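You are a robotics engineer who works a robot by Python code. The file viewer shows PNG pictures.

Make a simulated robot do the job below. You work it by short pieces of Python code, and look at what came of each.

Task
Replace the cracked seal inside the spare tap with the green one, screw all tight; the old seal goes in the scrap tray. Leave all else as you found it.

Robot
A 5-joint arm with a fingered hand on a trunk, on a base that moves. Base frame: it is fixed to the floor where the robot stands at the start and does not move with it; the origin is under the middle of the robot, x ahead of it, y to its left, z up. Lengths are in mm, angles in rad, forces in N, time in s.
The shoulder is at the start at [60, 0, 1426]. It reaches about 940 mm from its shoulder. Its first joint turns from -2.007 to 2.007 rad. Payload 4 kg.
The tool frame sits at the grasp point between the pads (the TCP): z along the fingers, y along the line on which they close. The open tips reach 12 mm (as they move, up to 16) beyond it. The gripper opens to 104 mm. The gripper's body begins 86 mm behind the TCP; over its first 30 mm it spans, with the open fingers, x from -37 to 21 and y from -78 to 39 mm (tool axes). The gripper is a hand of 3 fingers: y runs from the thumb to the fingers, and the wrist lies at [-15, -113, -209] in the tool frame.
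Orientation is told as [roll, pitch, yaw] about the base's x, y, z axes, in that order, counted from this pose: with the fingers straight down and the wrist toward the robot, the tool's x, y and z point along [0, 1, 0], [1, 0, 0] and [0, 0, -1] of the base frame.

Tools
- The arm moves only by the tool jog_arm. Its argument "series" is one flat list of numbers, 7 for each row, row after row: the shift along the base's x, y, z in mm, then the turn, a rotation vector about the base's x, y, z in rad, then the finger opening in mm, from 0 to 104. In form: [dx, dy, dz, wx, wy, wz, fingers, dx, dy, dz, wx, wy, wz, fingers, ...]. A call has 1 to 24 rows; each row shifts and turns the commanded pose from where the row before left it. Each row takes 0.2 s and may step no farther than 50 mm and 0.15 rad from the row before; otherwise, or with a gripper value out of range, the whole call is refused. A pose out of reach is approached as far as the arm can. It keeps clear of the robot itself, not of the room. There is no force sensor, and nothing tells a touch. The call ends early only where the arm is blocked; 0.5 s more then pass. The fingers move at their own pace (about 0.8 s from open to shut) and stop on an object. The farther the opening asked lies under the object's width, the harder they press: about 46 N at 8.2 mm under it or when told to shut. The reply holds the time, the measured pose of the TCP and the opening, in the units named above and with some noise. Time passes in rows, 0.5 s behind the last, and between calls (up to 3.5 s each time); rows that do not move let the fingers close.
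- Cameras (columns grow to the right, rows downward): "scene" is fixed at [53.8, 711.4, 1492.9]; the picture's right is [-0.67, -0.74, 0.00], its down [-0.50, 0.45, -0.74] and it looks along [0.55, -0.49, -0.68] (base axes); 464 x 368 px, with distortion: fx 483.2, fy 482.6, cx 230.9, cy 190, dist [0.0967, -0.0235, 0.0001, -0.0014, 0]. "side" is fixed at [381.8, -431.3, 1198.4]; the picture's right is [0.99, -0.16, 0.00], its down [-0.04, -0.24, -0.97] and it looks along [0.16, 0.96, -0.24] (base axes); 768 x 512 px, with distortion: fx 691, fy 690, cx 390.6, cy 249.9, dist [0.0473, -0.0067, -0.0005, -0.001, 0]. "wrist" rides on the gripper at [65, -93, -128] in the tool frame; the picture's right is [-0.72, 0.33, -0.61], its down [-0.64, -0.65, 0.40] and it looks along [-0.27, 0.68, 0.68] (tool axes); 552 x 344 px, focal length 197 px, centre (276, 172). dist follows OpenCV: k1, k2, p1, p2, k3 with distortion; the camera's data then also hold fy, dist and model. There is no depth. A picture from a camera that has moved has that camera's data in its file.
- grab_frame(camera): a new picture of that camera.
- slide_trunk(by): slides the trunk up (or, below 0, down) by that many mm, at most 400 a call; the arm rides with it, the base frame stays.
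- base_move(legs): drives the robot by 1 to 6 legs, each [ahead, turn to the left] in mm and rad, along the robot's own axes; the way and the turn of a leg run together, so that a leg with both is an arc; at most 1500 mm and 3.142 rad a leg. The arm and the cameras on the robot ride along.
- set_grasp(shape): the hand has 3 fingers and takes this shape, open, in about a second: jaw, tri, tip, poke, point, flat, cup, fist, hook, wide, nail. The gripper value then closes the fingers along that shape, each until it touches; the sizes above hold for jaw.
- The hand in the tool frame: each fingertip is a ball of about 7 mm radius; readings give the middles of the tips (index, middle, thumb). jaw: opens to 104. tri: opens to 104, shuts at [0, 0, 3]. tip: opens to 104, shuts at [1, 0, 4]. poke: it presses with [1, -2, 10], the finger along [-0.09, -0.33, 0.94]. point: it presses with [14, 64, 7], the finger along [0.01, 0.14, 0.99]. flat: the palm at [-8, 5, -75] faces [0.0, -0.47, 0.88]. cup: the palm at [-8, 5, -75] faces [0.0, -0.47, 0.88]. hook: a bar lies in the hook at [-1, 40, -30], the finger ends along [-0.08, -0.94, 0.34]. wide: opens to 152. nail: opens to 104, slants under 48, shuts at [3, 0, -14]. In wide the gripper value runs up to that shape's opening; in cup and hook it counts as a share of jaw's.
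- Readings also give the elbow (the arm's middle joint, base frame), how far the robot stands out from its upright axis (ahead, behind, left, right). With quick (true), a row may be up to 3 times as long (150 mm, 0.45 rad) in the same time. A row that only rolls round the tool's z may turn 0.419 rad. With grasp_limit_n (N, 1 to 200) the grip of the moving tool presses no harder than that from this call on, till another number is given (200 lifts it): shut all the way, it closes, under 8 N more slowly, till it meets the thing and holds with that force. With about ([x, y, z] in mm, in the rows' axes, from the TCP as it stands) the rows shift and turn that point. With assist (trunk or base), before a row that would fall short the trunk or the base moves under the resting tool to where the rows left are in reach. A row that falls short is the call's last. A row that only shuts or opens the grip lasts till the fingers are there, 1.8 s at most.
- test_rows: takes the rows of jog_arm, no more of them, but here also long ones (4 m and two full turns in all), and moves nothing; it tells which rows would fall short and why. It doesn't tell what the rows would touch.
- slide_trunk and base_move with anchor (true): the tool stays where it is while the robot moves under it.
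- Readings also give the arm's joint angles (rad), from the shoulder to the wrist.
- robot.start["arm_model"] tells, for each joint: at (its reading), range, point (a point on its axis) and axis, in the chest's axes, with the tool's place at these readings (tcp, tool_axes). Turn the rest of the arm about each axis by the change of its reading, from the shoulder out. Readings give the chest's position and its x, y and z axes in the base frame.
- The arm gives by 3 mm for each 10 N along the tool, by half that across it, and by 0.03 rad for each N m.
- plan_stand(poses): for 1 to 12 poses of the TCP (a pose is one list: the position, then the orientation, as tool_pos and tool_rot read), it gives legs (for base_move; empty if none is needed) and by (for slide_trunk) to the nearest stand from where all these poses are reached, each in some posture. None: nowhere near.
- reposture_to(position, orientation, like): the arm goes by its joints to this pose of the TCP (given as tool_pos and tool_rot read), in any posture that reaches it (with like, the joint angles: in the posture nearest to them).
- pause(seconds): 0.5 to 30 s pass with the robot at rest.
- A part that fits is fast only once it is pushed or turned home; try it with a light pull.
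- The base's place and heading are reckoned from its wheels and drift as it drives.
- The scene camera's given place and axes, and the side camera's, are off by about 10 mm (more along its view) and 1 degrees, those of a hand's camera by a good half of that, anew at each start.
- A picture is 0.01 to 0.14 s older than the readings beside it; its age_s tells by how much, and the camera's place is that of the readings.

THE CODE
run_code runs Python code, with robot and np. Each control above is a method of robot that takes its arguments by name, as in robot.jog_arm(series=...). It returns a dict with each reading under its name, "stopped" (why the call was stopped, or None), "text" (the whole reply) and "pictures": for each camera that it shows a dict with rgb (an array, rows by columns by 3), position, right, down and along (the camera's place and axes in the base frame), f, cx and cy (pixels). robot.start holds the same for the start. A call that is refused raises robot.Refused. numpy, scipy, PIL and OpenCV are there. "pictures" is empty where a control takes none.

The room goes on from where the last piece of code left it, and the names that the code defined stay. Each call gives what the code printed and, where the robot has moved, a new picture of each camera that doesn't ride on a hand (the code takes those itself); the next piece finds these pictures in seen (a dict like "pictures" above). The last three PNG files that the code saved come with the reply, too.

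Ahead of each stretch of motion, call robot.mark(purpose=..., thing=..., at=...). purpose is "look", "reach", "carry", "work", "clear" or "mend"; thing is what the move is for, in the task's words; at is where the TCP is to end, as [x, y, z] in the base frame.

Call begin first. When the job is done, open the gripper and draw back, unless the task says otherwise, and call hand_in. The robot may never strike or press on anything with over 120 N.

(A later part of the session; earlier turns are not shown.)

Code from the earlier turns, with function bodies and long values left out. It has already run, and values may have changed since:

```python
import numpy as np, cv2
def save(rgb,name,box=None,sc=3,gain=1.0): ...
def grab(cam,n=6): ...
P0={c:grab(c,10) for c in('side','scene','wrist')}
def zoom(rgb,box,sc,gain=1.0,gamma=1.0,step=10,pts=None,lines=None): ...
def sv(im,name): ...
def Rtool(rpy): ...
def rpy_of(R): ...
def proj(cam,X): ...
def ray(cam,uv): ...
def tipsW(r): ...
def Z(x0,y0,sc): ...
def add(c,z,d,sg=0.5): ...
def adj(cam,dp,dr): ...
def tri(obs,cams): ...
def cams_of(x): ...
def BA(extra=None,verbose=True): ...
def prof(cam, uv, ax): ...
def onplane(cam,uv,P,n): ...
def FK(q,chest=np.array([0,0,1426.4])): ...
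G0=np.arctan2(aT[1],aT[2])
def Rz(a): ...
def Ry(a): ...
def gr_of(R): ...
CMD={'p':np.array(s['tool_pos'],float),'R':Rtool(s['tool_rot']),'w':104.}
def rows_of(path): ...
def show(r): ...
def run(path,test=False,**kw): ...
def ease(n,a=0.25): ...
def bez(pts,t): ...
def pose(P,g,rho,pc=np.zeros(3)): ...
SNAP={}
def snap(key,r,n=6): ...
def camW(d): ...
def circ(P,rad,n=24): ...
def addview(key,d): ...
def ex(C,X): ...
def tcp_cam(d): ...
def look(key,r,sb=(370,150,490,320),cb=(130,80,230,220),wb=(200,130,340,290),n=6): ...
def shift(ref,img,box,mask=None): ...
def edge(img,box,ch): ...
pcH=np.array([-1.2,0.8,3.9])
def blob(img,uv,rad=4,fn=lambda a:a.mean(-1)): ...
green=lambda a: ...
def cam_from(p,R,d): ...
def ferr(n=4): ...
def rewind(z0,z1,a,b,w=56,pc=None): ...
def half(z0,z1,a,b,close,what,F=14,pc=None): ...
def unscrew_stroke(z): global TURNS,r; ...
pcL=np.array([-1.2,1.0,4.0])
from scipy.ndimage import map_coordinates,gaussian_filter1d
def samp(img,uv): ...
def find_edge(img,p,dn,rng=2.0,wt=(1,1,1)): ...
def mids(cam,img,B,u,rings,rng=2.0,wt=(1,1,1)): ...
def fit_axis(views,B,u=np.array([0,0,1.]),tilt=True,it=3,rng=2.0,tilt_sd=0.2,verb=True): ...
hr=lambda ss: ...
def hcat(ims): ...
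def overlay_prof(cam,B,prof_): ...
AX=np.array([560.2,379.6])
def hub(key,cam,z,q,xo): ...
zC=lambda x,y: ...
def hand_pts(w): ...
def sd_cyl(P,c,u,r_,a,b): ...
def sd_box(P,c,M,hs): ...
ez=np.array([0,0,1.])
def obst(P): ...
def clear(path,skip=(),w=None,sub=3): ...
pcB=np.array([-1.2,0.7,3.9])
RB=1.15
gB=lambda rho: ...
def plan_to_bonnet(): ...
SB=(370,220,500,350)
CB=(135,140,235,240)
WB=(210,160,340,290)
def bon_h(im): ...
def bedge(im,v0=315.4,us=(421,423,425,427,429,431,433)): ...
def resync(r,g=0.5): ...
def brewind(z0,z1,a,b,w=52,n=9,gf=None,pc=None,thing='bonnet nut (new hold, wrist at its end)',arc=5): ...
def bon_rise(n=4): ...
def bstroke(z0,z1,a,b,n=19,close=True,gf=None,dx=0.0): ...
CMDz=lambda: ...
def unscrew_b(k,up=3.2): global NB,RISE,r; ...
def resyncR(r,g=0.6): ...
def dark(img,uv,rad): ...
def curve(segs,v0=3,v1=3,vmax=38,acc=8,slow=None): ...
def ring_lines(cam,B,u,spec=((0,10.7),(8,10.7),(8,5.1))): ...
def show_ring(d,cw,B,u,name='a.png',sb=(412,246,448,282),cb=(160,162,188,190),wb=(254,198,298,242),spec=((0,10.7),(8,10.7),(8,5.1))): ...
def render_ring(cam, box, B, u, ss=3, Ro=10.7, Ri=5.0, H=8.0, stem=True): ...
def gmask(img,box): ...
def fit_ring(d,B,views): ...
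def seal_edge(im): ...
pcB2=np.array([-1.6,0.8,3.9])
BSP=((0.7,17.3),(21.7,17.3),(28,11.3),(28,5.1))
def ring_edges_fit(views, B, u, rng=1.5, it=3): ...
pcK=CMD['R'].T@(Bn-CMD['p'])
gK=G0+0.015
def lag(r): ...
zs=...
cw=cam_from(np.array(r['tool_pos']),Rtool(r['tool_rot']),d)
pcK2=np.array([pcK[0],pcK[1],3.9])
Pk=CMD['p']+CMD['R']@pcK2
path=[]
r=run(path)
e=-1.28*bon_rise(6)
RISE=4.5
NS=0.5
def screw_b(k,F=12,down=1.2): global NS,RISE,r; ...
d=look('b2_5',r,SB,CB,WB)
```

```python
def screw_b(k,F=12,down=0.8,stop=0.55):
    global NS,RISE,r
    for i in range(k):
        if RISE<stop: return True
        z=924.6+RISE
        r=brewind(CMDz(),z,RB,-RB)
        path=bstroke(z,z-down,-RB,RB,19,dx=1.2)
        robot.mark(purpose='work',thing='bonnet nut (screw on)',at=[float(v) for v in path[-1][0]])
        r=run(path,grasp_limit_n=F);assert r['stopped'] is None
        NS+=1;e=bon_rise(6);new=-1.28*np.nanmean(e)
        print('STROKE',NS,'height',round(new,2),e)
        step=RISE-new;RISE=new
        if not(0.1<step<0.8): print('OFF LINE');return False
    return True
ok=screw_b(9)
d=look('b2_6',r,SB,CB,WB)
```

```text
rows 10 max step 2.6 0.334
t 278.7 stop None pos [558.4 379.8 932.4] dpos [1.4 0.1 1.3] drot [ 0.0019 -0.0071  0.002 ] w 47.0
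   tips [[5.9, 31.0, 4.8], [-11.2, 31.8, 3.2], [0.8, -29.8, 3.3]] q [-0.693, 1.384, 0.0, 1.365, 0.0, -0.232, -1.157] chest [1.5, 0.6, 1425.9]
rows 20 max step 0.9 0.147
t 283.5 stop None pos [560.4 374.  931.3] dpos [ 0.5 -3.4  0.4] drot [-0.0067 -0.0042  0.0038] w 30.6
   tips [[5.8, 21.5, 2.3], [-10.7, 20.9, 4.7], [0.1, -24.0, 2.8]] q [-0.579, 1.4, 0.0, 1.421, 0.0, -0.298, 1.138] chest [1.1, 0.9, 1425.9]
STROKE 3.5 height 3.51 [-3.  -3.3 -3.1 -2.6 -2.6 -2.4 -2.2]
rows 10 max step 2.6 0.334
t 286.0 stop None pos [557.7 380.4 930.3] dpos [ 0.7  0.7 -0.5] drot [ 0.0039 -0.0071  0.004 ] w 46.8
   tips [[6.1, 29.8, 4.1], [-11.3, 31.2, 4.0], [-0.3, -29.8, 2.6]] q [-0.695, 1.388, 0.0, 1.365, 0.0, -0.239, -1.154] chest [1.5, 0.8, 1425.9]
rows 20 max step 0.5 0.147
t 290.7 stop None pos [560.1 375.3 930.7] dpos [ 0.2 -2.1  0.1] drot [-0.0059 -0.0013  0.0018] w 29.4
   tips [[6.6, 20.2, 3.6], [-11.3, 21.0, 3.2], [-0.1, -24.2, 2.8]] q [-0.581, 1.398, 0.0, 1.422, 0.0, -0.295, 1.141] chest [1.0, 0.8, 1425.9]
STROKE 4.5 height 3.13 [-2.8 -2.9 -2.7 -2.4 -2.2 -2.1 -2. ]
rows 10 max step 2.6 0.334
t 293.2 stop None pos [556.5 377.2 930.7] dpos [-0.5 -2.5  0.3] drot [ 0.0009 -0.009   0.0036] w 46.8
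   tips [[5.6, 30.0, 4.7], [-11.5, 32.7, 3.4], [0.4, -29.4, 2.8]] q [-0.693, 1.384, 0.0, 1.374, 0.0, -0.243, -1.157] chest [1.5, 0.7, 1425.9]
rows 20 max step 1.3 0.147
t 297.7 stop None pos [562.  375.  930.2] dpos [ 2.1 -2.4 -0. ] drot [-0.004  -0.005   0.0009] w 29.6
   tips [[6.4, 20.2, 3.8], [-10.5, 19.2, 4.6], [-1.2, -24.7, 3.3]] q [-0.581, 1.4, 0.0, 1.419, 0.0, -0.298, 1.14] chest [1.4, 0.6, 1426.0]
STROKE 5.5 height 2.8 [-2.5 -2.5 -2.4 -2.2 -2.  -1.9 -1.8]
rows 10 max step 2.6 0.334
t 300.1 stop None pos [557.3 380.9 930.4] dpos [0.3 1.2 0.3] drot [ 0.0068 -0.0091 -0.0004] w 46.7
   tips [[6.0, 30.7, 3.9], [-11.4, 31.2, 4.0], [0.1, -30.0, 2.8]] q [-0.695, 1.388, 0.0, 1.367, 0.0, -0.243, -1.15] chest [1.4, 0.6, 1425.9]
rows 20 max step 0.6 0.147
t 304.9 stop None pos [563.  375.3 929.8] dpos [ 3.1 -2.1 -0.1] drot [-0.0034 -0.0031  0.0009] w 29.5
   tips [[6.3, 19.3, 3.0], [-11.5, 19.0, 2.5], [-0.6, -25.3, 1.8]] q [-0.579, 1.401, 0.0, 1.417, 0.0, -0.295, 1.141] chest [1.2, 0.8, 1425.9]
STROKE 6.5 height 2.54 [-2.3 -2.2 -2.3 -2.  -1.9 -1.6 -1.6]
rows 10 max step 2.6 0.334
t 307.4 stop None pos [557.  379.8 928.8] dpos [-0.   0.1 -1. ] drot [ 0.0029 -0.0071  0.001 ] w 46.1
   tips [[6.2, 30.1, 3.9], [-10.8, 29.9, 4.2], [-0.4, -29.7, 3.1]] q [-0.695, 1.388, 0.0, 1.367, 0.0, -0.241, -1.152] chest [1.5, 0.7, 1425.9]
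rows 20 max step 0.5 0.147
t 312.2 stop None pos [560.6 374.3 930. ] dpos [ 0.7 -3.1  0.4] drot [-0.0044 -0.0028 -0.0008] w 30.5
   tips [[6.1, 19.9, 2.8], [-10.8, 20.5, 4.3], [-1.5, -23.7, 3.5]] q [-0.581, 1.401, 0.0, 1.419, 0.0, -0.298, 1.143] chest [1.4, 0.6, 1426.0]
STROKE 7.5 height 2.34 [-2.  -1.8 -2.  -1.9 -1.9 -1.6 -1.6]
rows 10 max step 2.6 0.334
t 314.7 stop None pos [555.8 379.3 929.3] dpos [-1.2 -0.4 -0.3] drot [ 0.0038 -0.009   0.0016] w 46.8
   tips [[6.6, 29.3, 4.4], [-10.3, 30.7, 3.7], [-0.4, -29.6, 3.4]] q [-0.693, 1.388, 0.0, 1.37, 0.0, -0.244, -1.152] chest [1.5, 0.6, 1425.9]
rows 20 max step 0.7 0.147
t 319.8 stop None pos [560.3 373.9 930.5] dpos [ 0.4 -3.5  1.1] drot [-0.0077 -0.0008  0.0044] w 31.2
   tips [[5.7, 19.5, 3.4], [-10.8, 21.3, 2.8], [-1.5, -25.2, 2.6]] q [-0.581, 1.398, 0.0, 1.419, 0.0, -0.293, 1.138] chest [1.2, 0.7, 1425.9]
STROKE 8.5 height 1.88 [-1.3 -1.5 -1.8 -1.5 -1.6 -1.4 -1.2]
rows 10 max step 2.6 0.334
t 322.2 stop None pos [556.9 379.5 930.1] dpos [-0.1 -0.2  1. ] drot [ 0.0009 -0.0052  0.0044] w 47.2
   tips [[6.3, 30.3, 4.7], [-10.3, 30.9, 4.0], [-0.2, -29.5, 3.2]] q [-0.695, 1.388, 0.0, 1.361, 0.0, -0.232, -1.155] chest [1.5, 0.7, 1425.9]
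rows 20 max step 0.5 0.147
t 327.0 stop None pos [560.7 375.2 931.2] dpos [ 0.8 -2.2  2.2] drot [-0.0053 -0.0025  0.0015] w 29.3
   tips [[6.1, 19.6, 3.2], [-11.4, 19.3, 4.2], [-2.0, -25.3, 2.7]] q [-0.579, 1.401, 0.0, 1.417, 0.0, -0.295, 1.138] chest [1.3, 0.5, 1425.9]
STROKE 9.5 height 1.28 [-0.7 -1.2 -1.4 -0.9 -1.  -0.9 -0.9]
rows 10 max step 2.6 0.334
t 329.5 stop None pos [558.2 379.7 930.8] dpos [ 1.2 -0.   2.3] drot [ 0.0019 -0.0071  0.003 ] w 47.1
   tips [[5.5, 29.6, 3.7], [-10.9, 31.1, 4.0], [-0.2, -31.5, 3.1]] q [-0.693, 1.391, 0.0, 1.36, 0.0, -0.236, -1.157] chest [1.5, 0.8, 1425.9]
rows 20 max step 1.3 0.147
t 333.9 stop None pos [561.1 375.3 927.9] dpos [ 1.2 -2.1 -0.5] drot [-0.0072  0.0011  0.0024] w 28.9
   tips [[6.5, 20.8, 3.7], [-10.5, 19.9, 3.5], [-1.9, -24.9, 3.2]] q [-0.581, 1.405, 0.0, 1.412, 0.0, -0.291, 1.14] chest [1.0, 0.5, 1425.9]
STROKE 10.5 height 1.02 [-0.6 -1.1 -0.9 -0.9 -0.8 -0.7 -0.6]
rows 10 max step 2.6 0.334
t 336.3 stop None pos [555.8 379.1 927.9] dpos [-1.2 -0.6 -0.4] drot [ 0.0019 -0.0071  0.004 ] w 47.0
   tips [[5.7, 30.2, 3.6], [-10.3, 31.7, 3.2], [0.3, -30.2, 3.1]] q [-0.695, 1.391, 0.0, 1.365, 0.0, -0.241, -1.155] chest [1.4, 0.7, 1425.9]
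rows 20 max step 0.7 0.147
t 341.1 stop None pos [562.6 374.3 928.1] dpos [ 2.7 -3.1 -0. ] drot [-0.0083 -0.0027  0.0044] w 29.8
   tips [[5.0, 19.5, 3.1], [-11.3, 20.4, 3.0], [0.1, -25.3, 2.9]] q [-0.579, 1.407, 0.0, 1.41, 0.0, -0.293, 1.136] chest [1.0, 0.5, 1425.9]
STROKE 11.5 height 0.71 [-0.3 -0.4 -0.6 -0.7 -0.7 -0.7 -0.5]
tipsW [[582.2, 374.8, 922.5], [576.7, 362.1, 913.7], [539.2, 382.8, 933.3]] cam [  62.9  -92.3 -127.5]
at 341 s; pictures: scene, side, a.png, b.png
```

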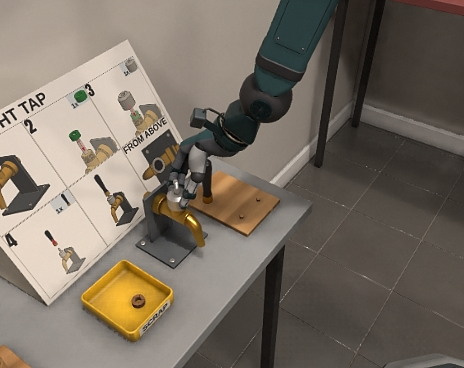

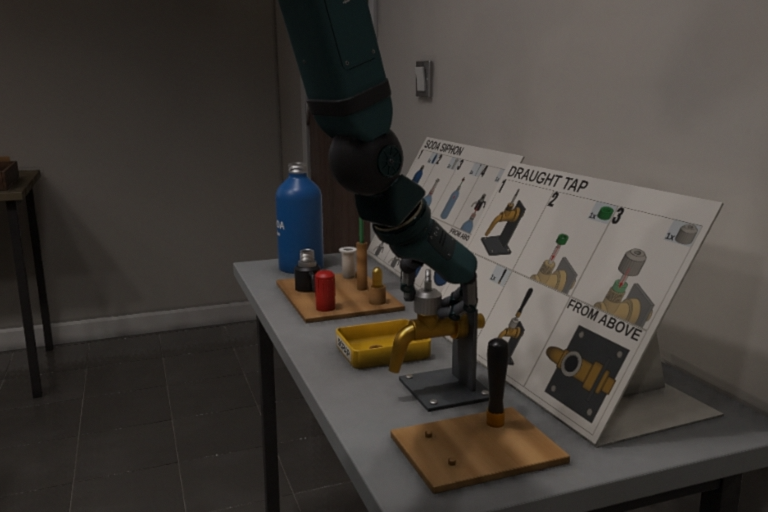

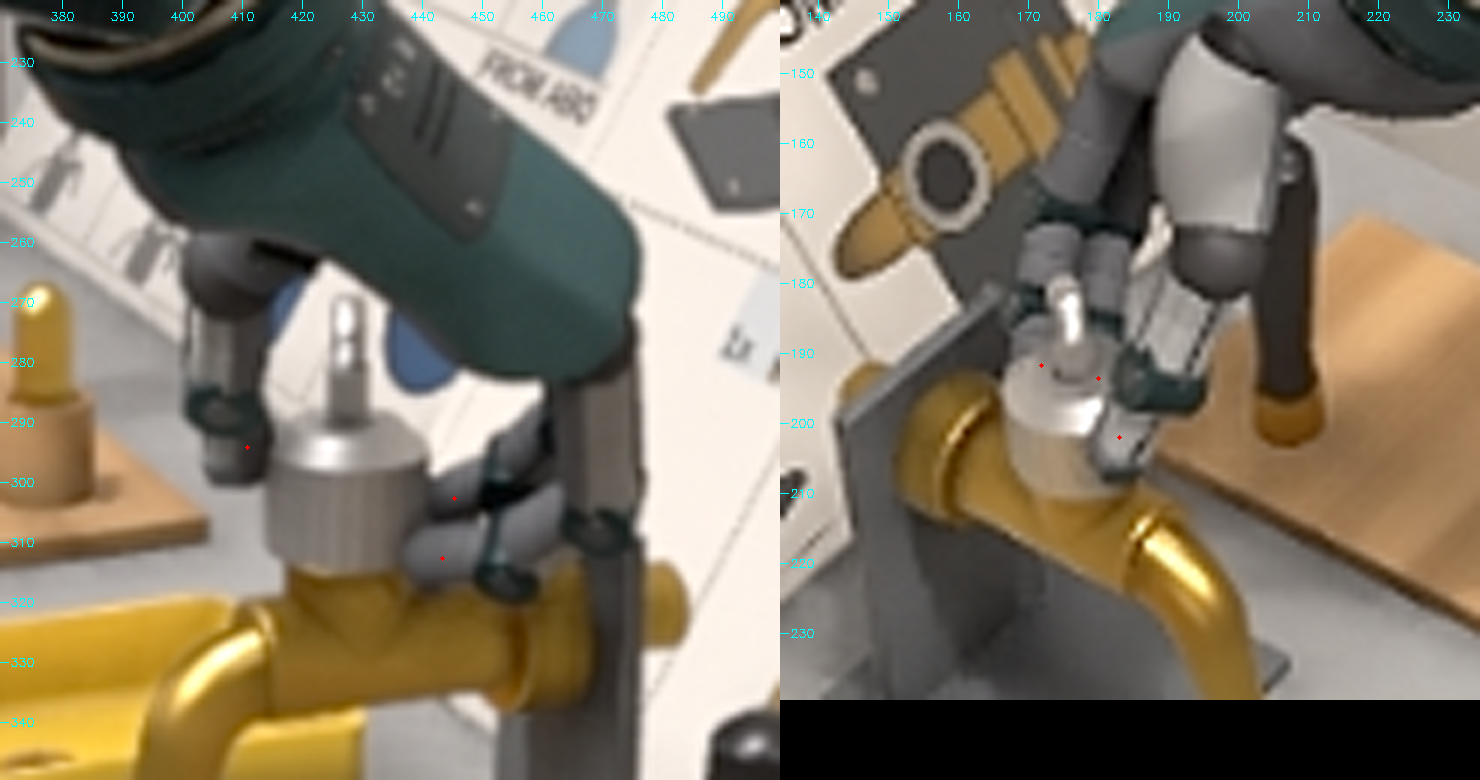

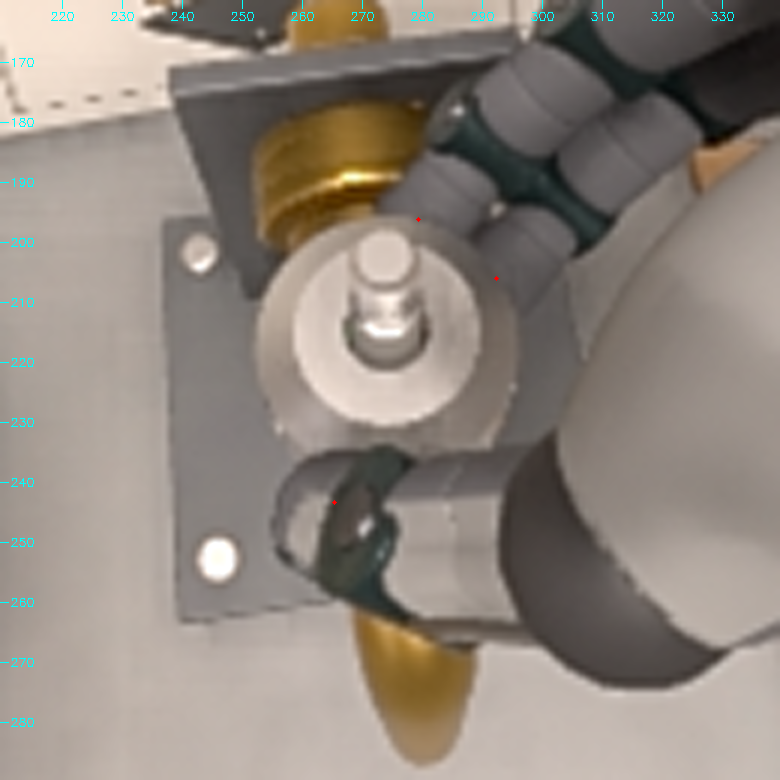

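```python
def knurl(im):
    v=im[302:311,417:438].mean((0,2));hp=v-gaussian_filter1d(v,1.5,mode='nearest');u=np.arange(417,438)
    th=np.arcsin(np.clip((u-427.35)/13.9,-1,1));out=[]
    for N in(24,28,30,32,36,40): c=(hp*np.exp(-1j*N*th))[2:-2].sum();out.append((N,round(float(abs(c)),1),int(np.degrees(np.angle(c)))))
    return out
for k,im in[('start',P0['side']['rgb']),('bon0',SNAP['bon0']['side']['rgb']),('b2_5',SNAP['b2_5']['side']['rgb']),('b2_6',d['side']['rgb'])]: print(k,knurl(im))
ok=screw_b(1,F=14,stop=-1)
d=look('b2_7',r,SB,CB,WB,n=12);print(knurl(d['side']['rgb']))
```

```text
start [(24, 13.2, -161), (28, 3.8, -134), (30, 0.3, 56), (32, 1.4, 92), (36, 1.2, -102), (40, 2.0, 42)]
bon0 [(24, 9.6, -158), (28, 3.0, -130), (30, 0.1, -139), (32, 0.8, 112), (36, 1.1, -121), (40, 1.7, 52)]
b2_5 [(24, 10.7, -164), (28, 1.4, -104), (30, 1.2, -25), (32, 0.4, 25), (36, 0.4, -18), (40, 0.9, 21)]
b2_6 [(24, 9.8, -148), (28, 2.4, -136), (30, 0.4, 19), (32, 0.9, 36), (36, 0.4, -116), (40, 1.2, 70)]
rows 10 max step 2.6 0.334
t 343.6 stop None pos [557.3 379.6 928.1] dpos [ 0.3 -0.1  0.1] drot [ 0.0049 -0.0071 -0.001 ] w 46.8
   tips [[5.6, 29.7, 3.9], [-10.6, 31.0, 3.8], [0.7, -30.8, 3.3]] q [-0.693, 1.395, 0.0, 1.36, 0.0, -0.241, -1.15] chest [1.6, 0.8, 1425.9]
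rows 20 max step 0.5 0.147
t 348.3 stop None pos [561.3 374.8 927.9] dpos [ 1.4 -2.6  0.1] drot [-0.0075  0.0002  0.0044] w 28.4
   tips [[6.9, 18.9, 2.7], [-10.8, 20.0, 3.1], [-2.1, -24.6, 3.0]] q [-0.579, 1.408, 0.0, 1.408, 0.0, -0.293, 1.138] chest [1.1, 0.7, 1425.9]
STROKE 12.5 height 0.27 [-0.2 -0.2 -0.3 -0.3 -0.2 -0.2 -0.1]
tipsW [[581.1, 376.6, 923.7], [575.2, 363.2, 913.8], [537.7, 381.5, 931.7]] cam [  63.9  -92.1 -128.6]
[(24, 10.1, 107), (28, 1.5, 70), (30, 0.6, -66), (32, 0.7, -172), (36, 1.0, 48), (40, 1.1, -83)]
at 348 s; pictures: scene, side, a.png, b.png
```

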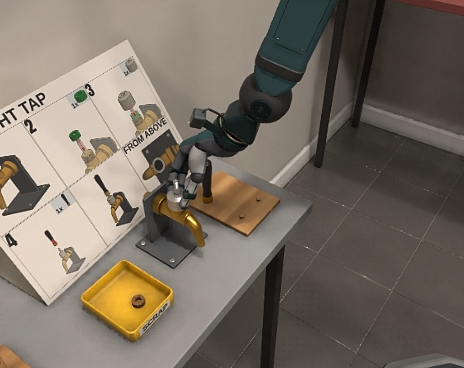

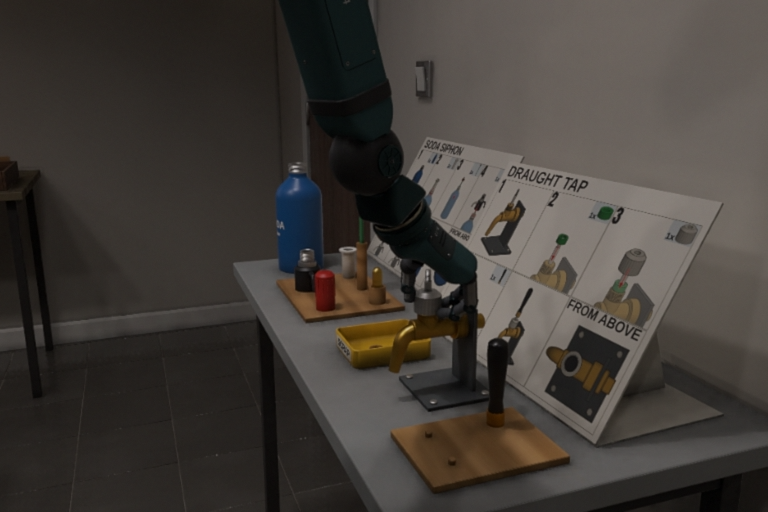

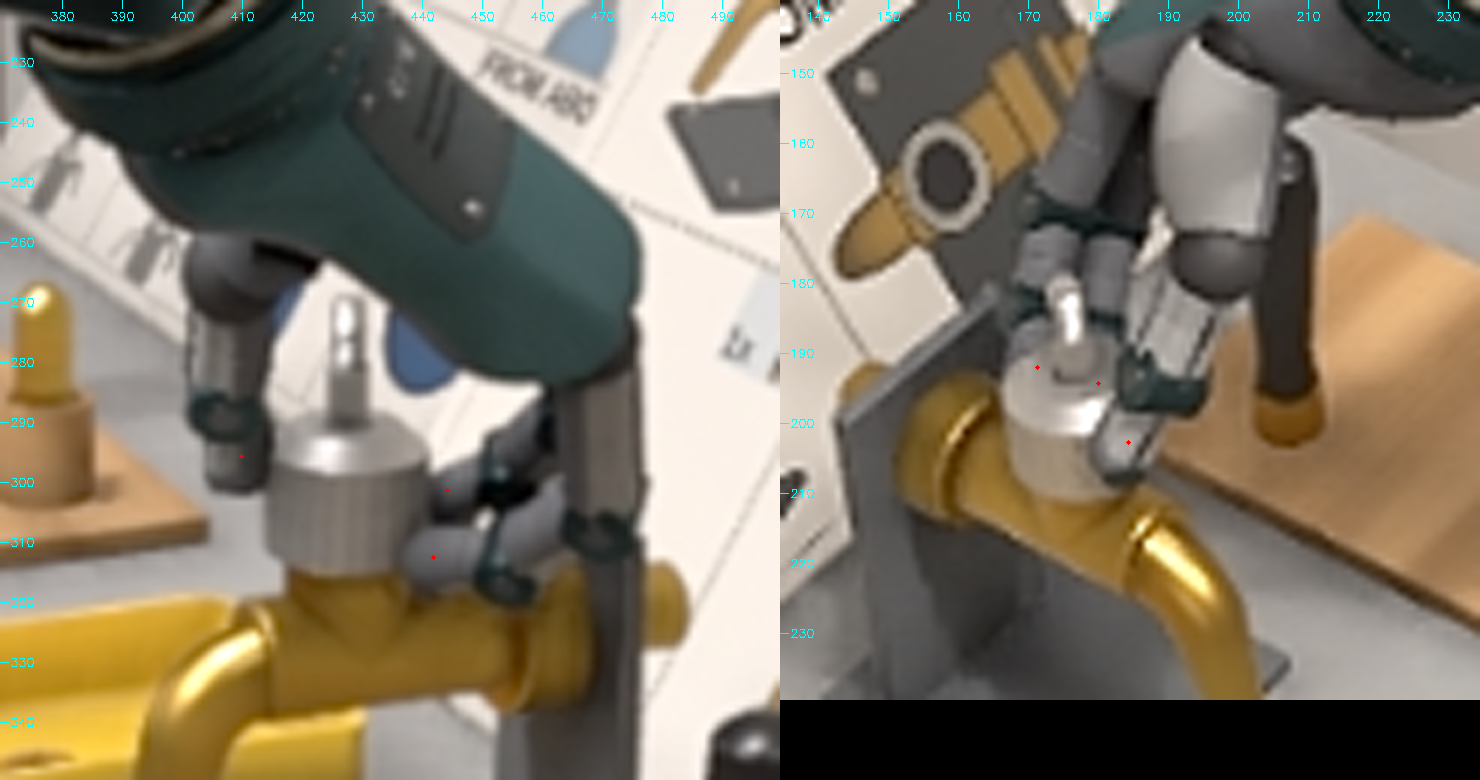

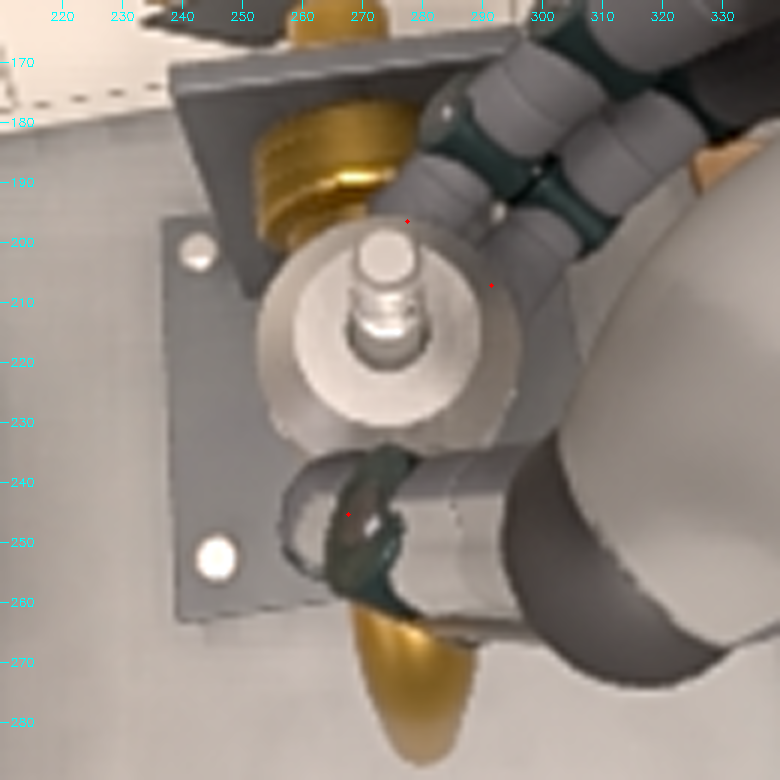

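```python
zt=924.0
r=brewind(CMDz(),zt,RB,-RB)
path=bstroke(zt,zt,-RB,0.45,14,dx=0.5)
robot.mark(purpose='work',thing='bonnet nut (tighten)',at=[float(v) for v in path[-1][0]])
r=run(path,grasp_limit_n=28)
d=look('b2_8',r,SB,CB,WB,n=12);print(knurl(d['side']['rgb'])[0],np.round(bon_rise(),2))
```

```text
rows 10 max step 2.7 0.334
t 350.7 stop None pos [557.6 380.  926.2] dpos [ 0.6  0.3 -0.5] drot [ 0.0049 -0.0081  0.0013] w 46.1
   tips [[5.1, 29.3, 4.1], [-10.4, 30.3, 3.7], [-0.1, -30.2, 3.2]] q [-0.693, 1.398, 0.0, 1.358, 0.0, -0.241, -1.152] chest [1.5, 0.7, 1425.9]
rows 15 max step 0.4 0.139
t 354.6 stop None pos [560.2 378.7 928.7] dpos [-0.2 -0.9  0.7] drot [ 0.0008 -0.0065  0.0039] w 26.3
   tips [[8.0, 20.4, 3.1], [-11.8, 19.0, 2.5], [-1.9, -22.6, 1.6]] q [-0.6, 1.415, 0.0, 1.218, 0.0, 0.052, 0.443] chest [1.0, 0.9, 1425.9]
tipsW [[577.2, 391.6, 922.7], [579.8, 372.1, 919.9], [538.8, 371.8, 931.8]] cam [  64.3  -92.4 -125.6]
(24, 8.1, -174) [0.1 0.  0.  0.  0.1 0.1 0.2]
at 355 s; pictures: scene, side, a.png, b.png
```

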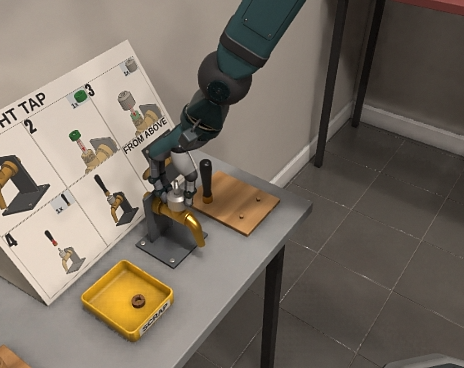

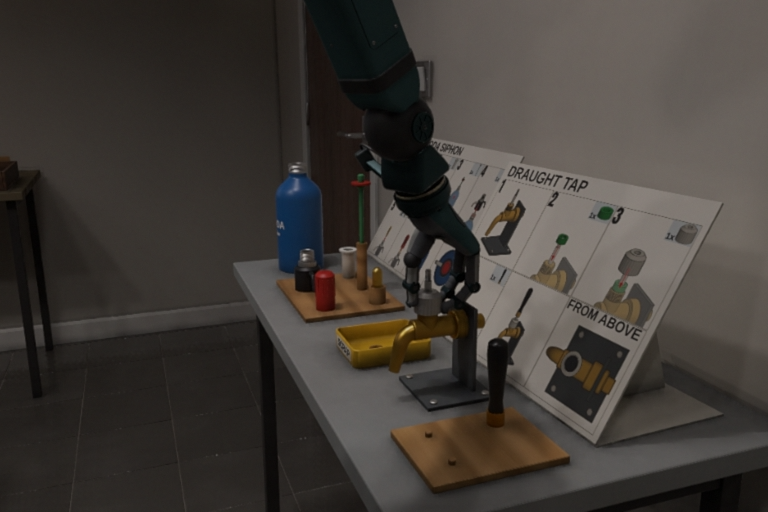

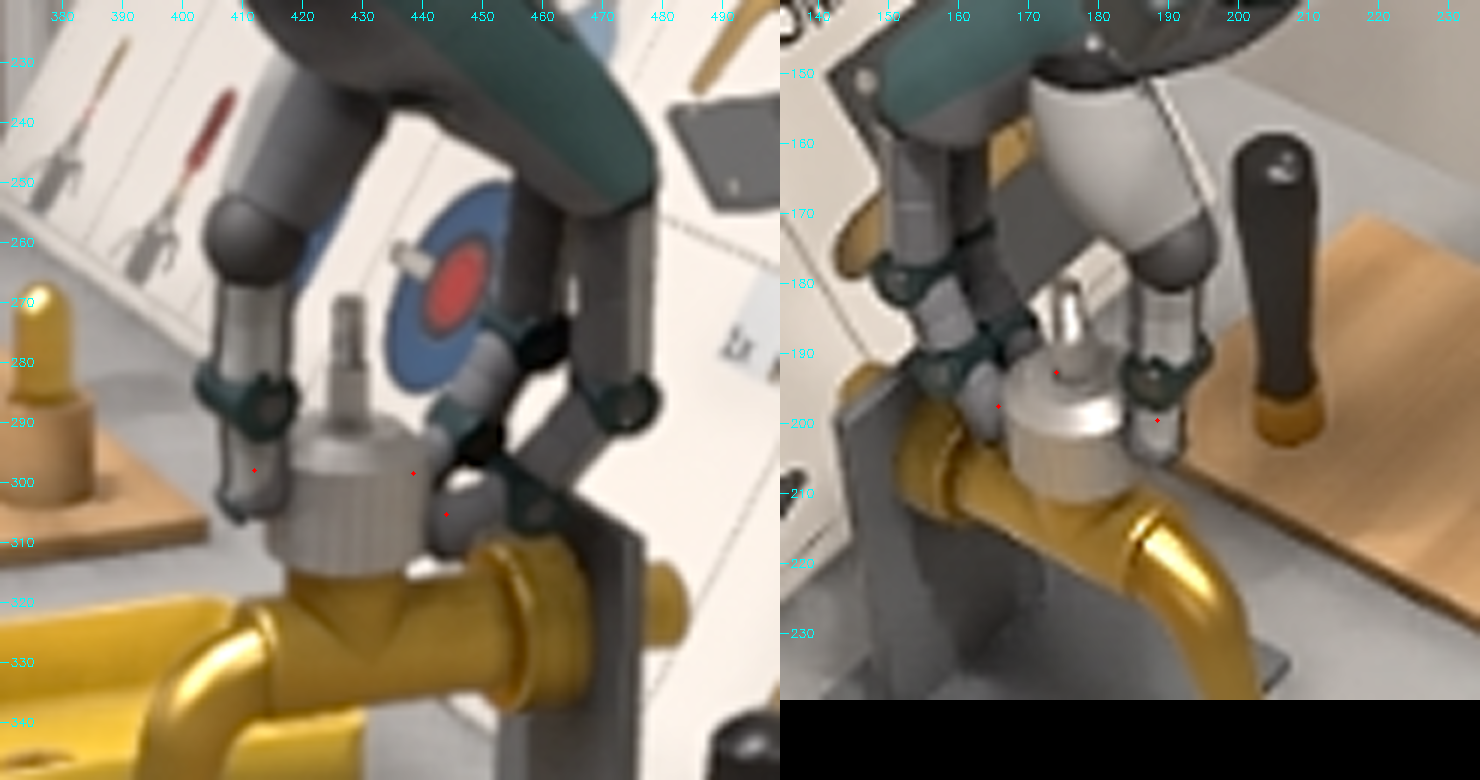

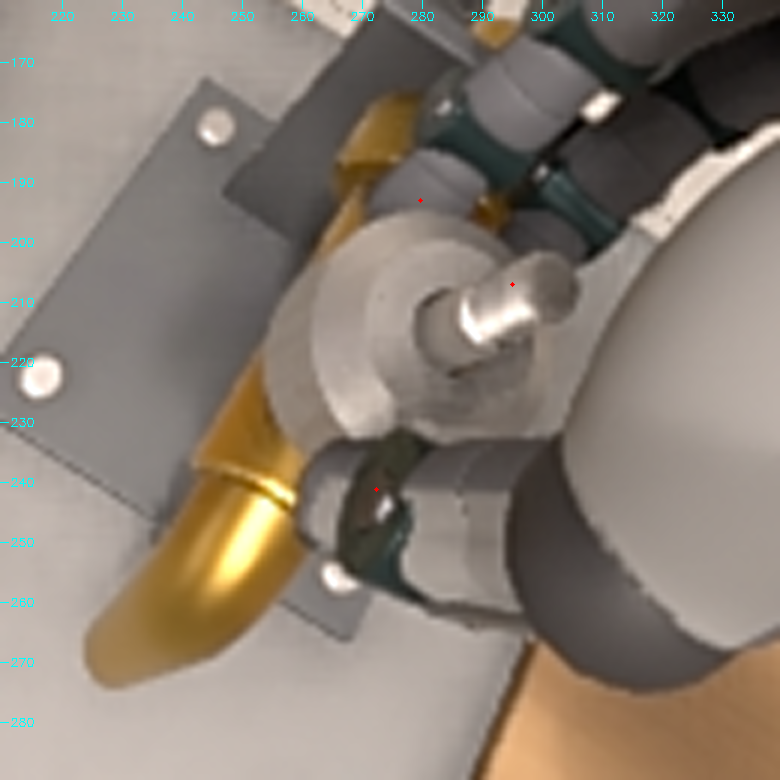

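```python
print(pcB,pcB2,pcL,pcH,G0,RB)
print(r['text'])
im=grab('side',8)['rgb'];print(knurl(im),bon_rise(6))
```

```text
[-1.2  0.7  3.9] [-1.6  0.8  3.9] [-1.2  1.   4. ] [-1.2  0.8  3.9] 0.6457213279139196 1.15
clock: 354.6
tool_pos: [560.2, 378.7, 928.7]
tool_rot: [0.195, 0.224, 0.242]
width: 26.3
shape: jaw
fingertips: [[8.0, 20.4, 3.1], [-11.8, 19.0, 2.5], [-1.9, -22.6, 1.6]]
joint angles: [-0.6, 1.415, 0.0, 1.218, 0.0, 0.052, 0.443]
elbow: [337.6, 193.3, 1444.0]
joints allow a turn about the tool's z of: [0.0, 0.0]
trunk travel left (down, up): [-939.0, 51.0]
robot x, y, heading: [-0.0, 0.7, 0.001]
stands out: [629.0, 286.0, 411.0, 326.0]
chest position: [1.0, 0.9, 1425.9]
chest axes: [[1.0, 0.0001, 0.0003], [-0.0001, 1.0, -0.0004], [-0.0003, 0.0004, 1.0]]
[(24, 7.9, -175), (28, 3.3, 164), (30, 2.1, 95), (32, 2.1, 71), (36, 0.5, -98), (40, 1.3, 75)] [0.1 0.  0.1 0.  0.1 0.1 0.1]
at 355 s; pictures: none, as the robot has not moved
```

```python
path=[]
for t in ease(5,0.3):
    rho=0.45+0.33*t;path.append((*pose(np.r_[AX,924.],gB(rho),rho,pcB+[0.5+0.3*t,0,0]),0))
robot.mark(purpose='work',thing='bonnet nut (tighten)',at=[float(v) for v in path[-1][0]])
r=run(path,grasp_limit_n=30)
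im=grab('side',8)['rgb'];print(knurl(im),bon_rise(6))
d=look('bt2',r,SB,CB,WB)
```

```text
rows 5 max step 0.3 0.087
t 356.0 stop None pos [561.  376.9 926.6] dpos [ 0.6 -1.7 -1.2] drot [-0.0054 -0.0049  0.0042] w 25.0
   tips [[8.2, 20.0, 3.6], [-11.8, 19.2, 2.0], [-1.9, -22.6, 1.6]] q [-0.588, 1.401, 0.0, 1.307, 0.0, -0.08, 0.773] chest [0.5, 1.3, 1425.7]
[(24, 11.4, 80), (28, 3.9, 60), (30, 1.0, 18), (32, 0.6, -81), (36, 0.2, -3), (40, 0.8, -110)] [0.1 0.1 0.  0.  0.1 0.1 0.2]
tipsW [[580.5, 385.4, 921.3], [577.9, 366.1, 916.1], [538.5, 376.2, 930.0]] cam [  64.5  -91.4 -129.7]
at 356 s; pictures: scene, side, a.png, b.png
```

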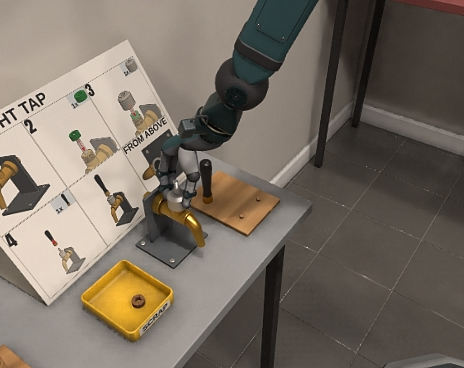

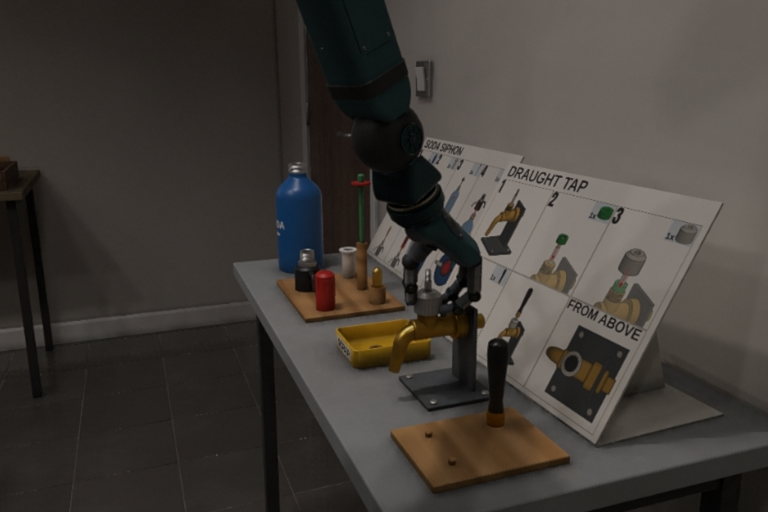

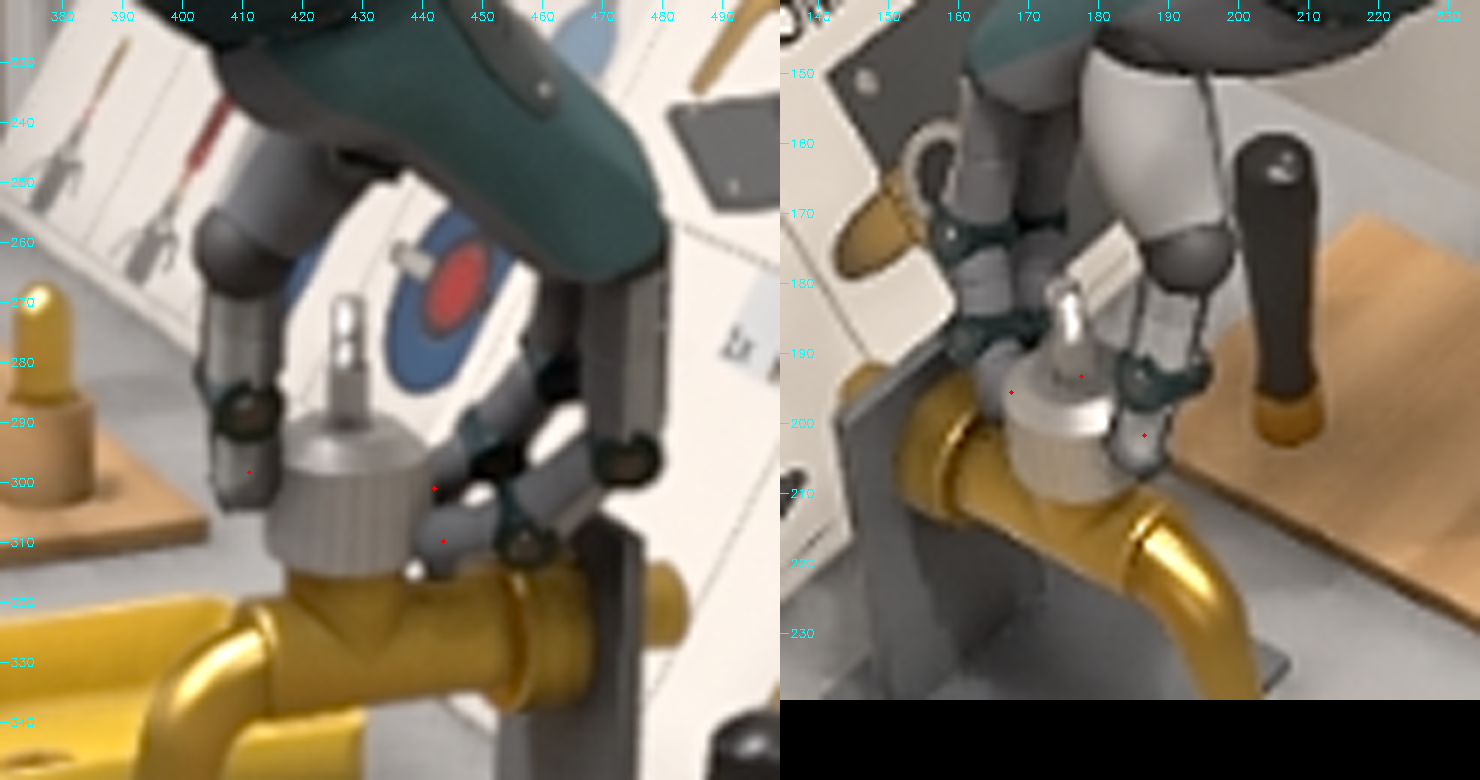

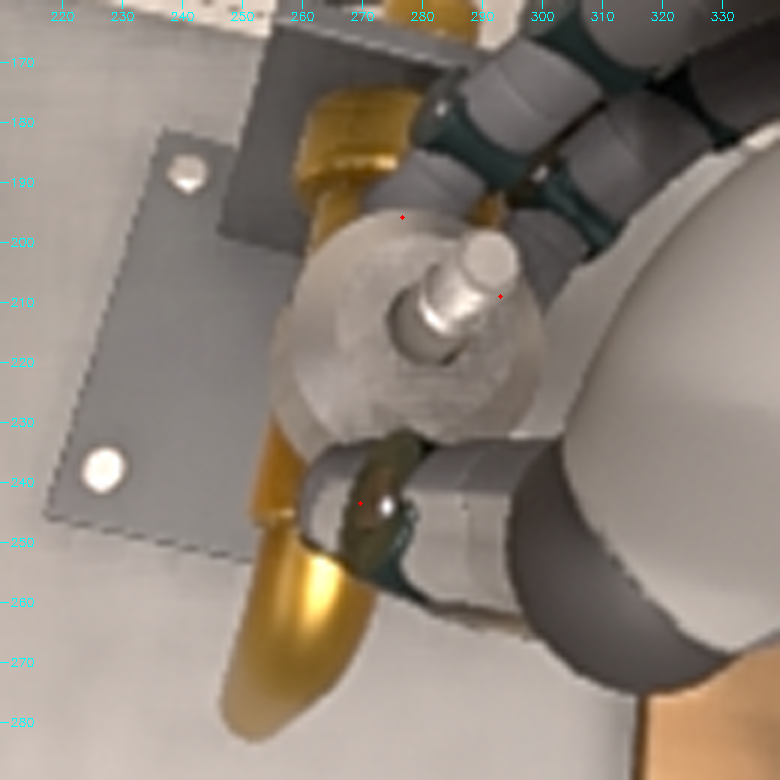

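```python
path=[]
for t in ease(5,0.3):
    rho=0.78+0.37*t;path.append((*pose(np.r_[AX,924.+0.4*t],gB(rho),rho,pcB+[0.8+0.3*t,0,0]),0))
robot.mark(purpose='work',thing='bonnet nut (tighten)',at=[float(v) for v in path[-1][0]])
r=run(path,grasp_limit_n=30)
im=grab('side',8)['rgb'];print(knurl(im),bon_rise(6))
d=look('bt3',r,SB,CB,WB)
```

```text
rows 5 max step 0.3 0.099
t 357.3 stop None pos [560.7 373.6 926.5] dpos [ 0.8 -3.9 -1.3] drot [-0.0079 -0.0081  0.0077] w 24.0
   tips [[6.7, 19.0, 2.8], [-10.7, 19.2, 3.5], [-3.3, -21.9, 2.2]] q [-0.579, 1.408, 0.0, 1.414, 0.0, -0.304, 1.133] chest [-1.0, 0.1, 1426.3]
[(24, 8.5, 153), (28, 2.0, 131), (30, 0.5, 59), (32, 0.4, 33), (36, 0.5, 82), (40, 0.4, 115)] [0.1 0.1 0.1 0.  0.1 0.1 0.1]
tipsW [[580.5, 375.4, 922.3], [574.0, 362.5, 912.5], [539.1, 378.2, 929.4]] cam [  64.6  -92.9 -129.5]
at 357 s; pictures: scene, side, a.png, b.png
```

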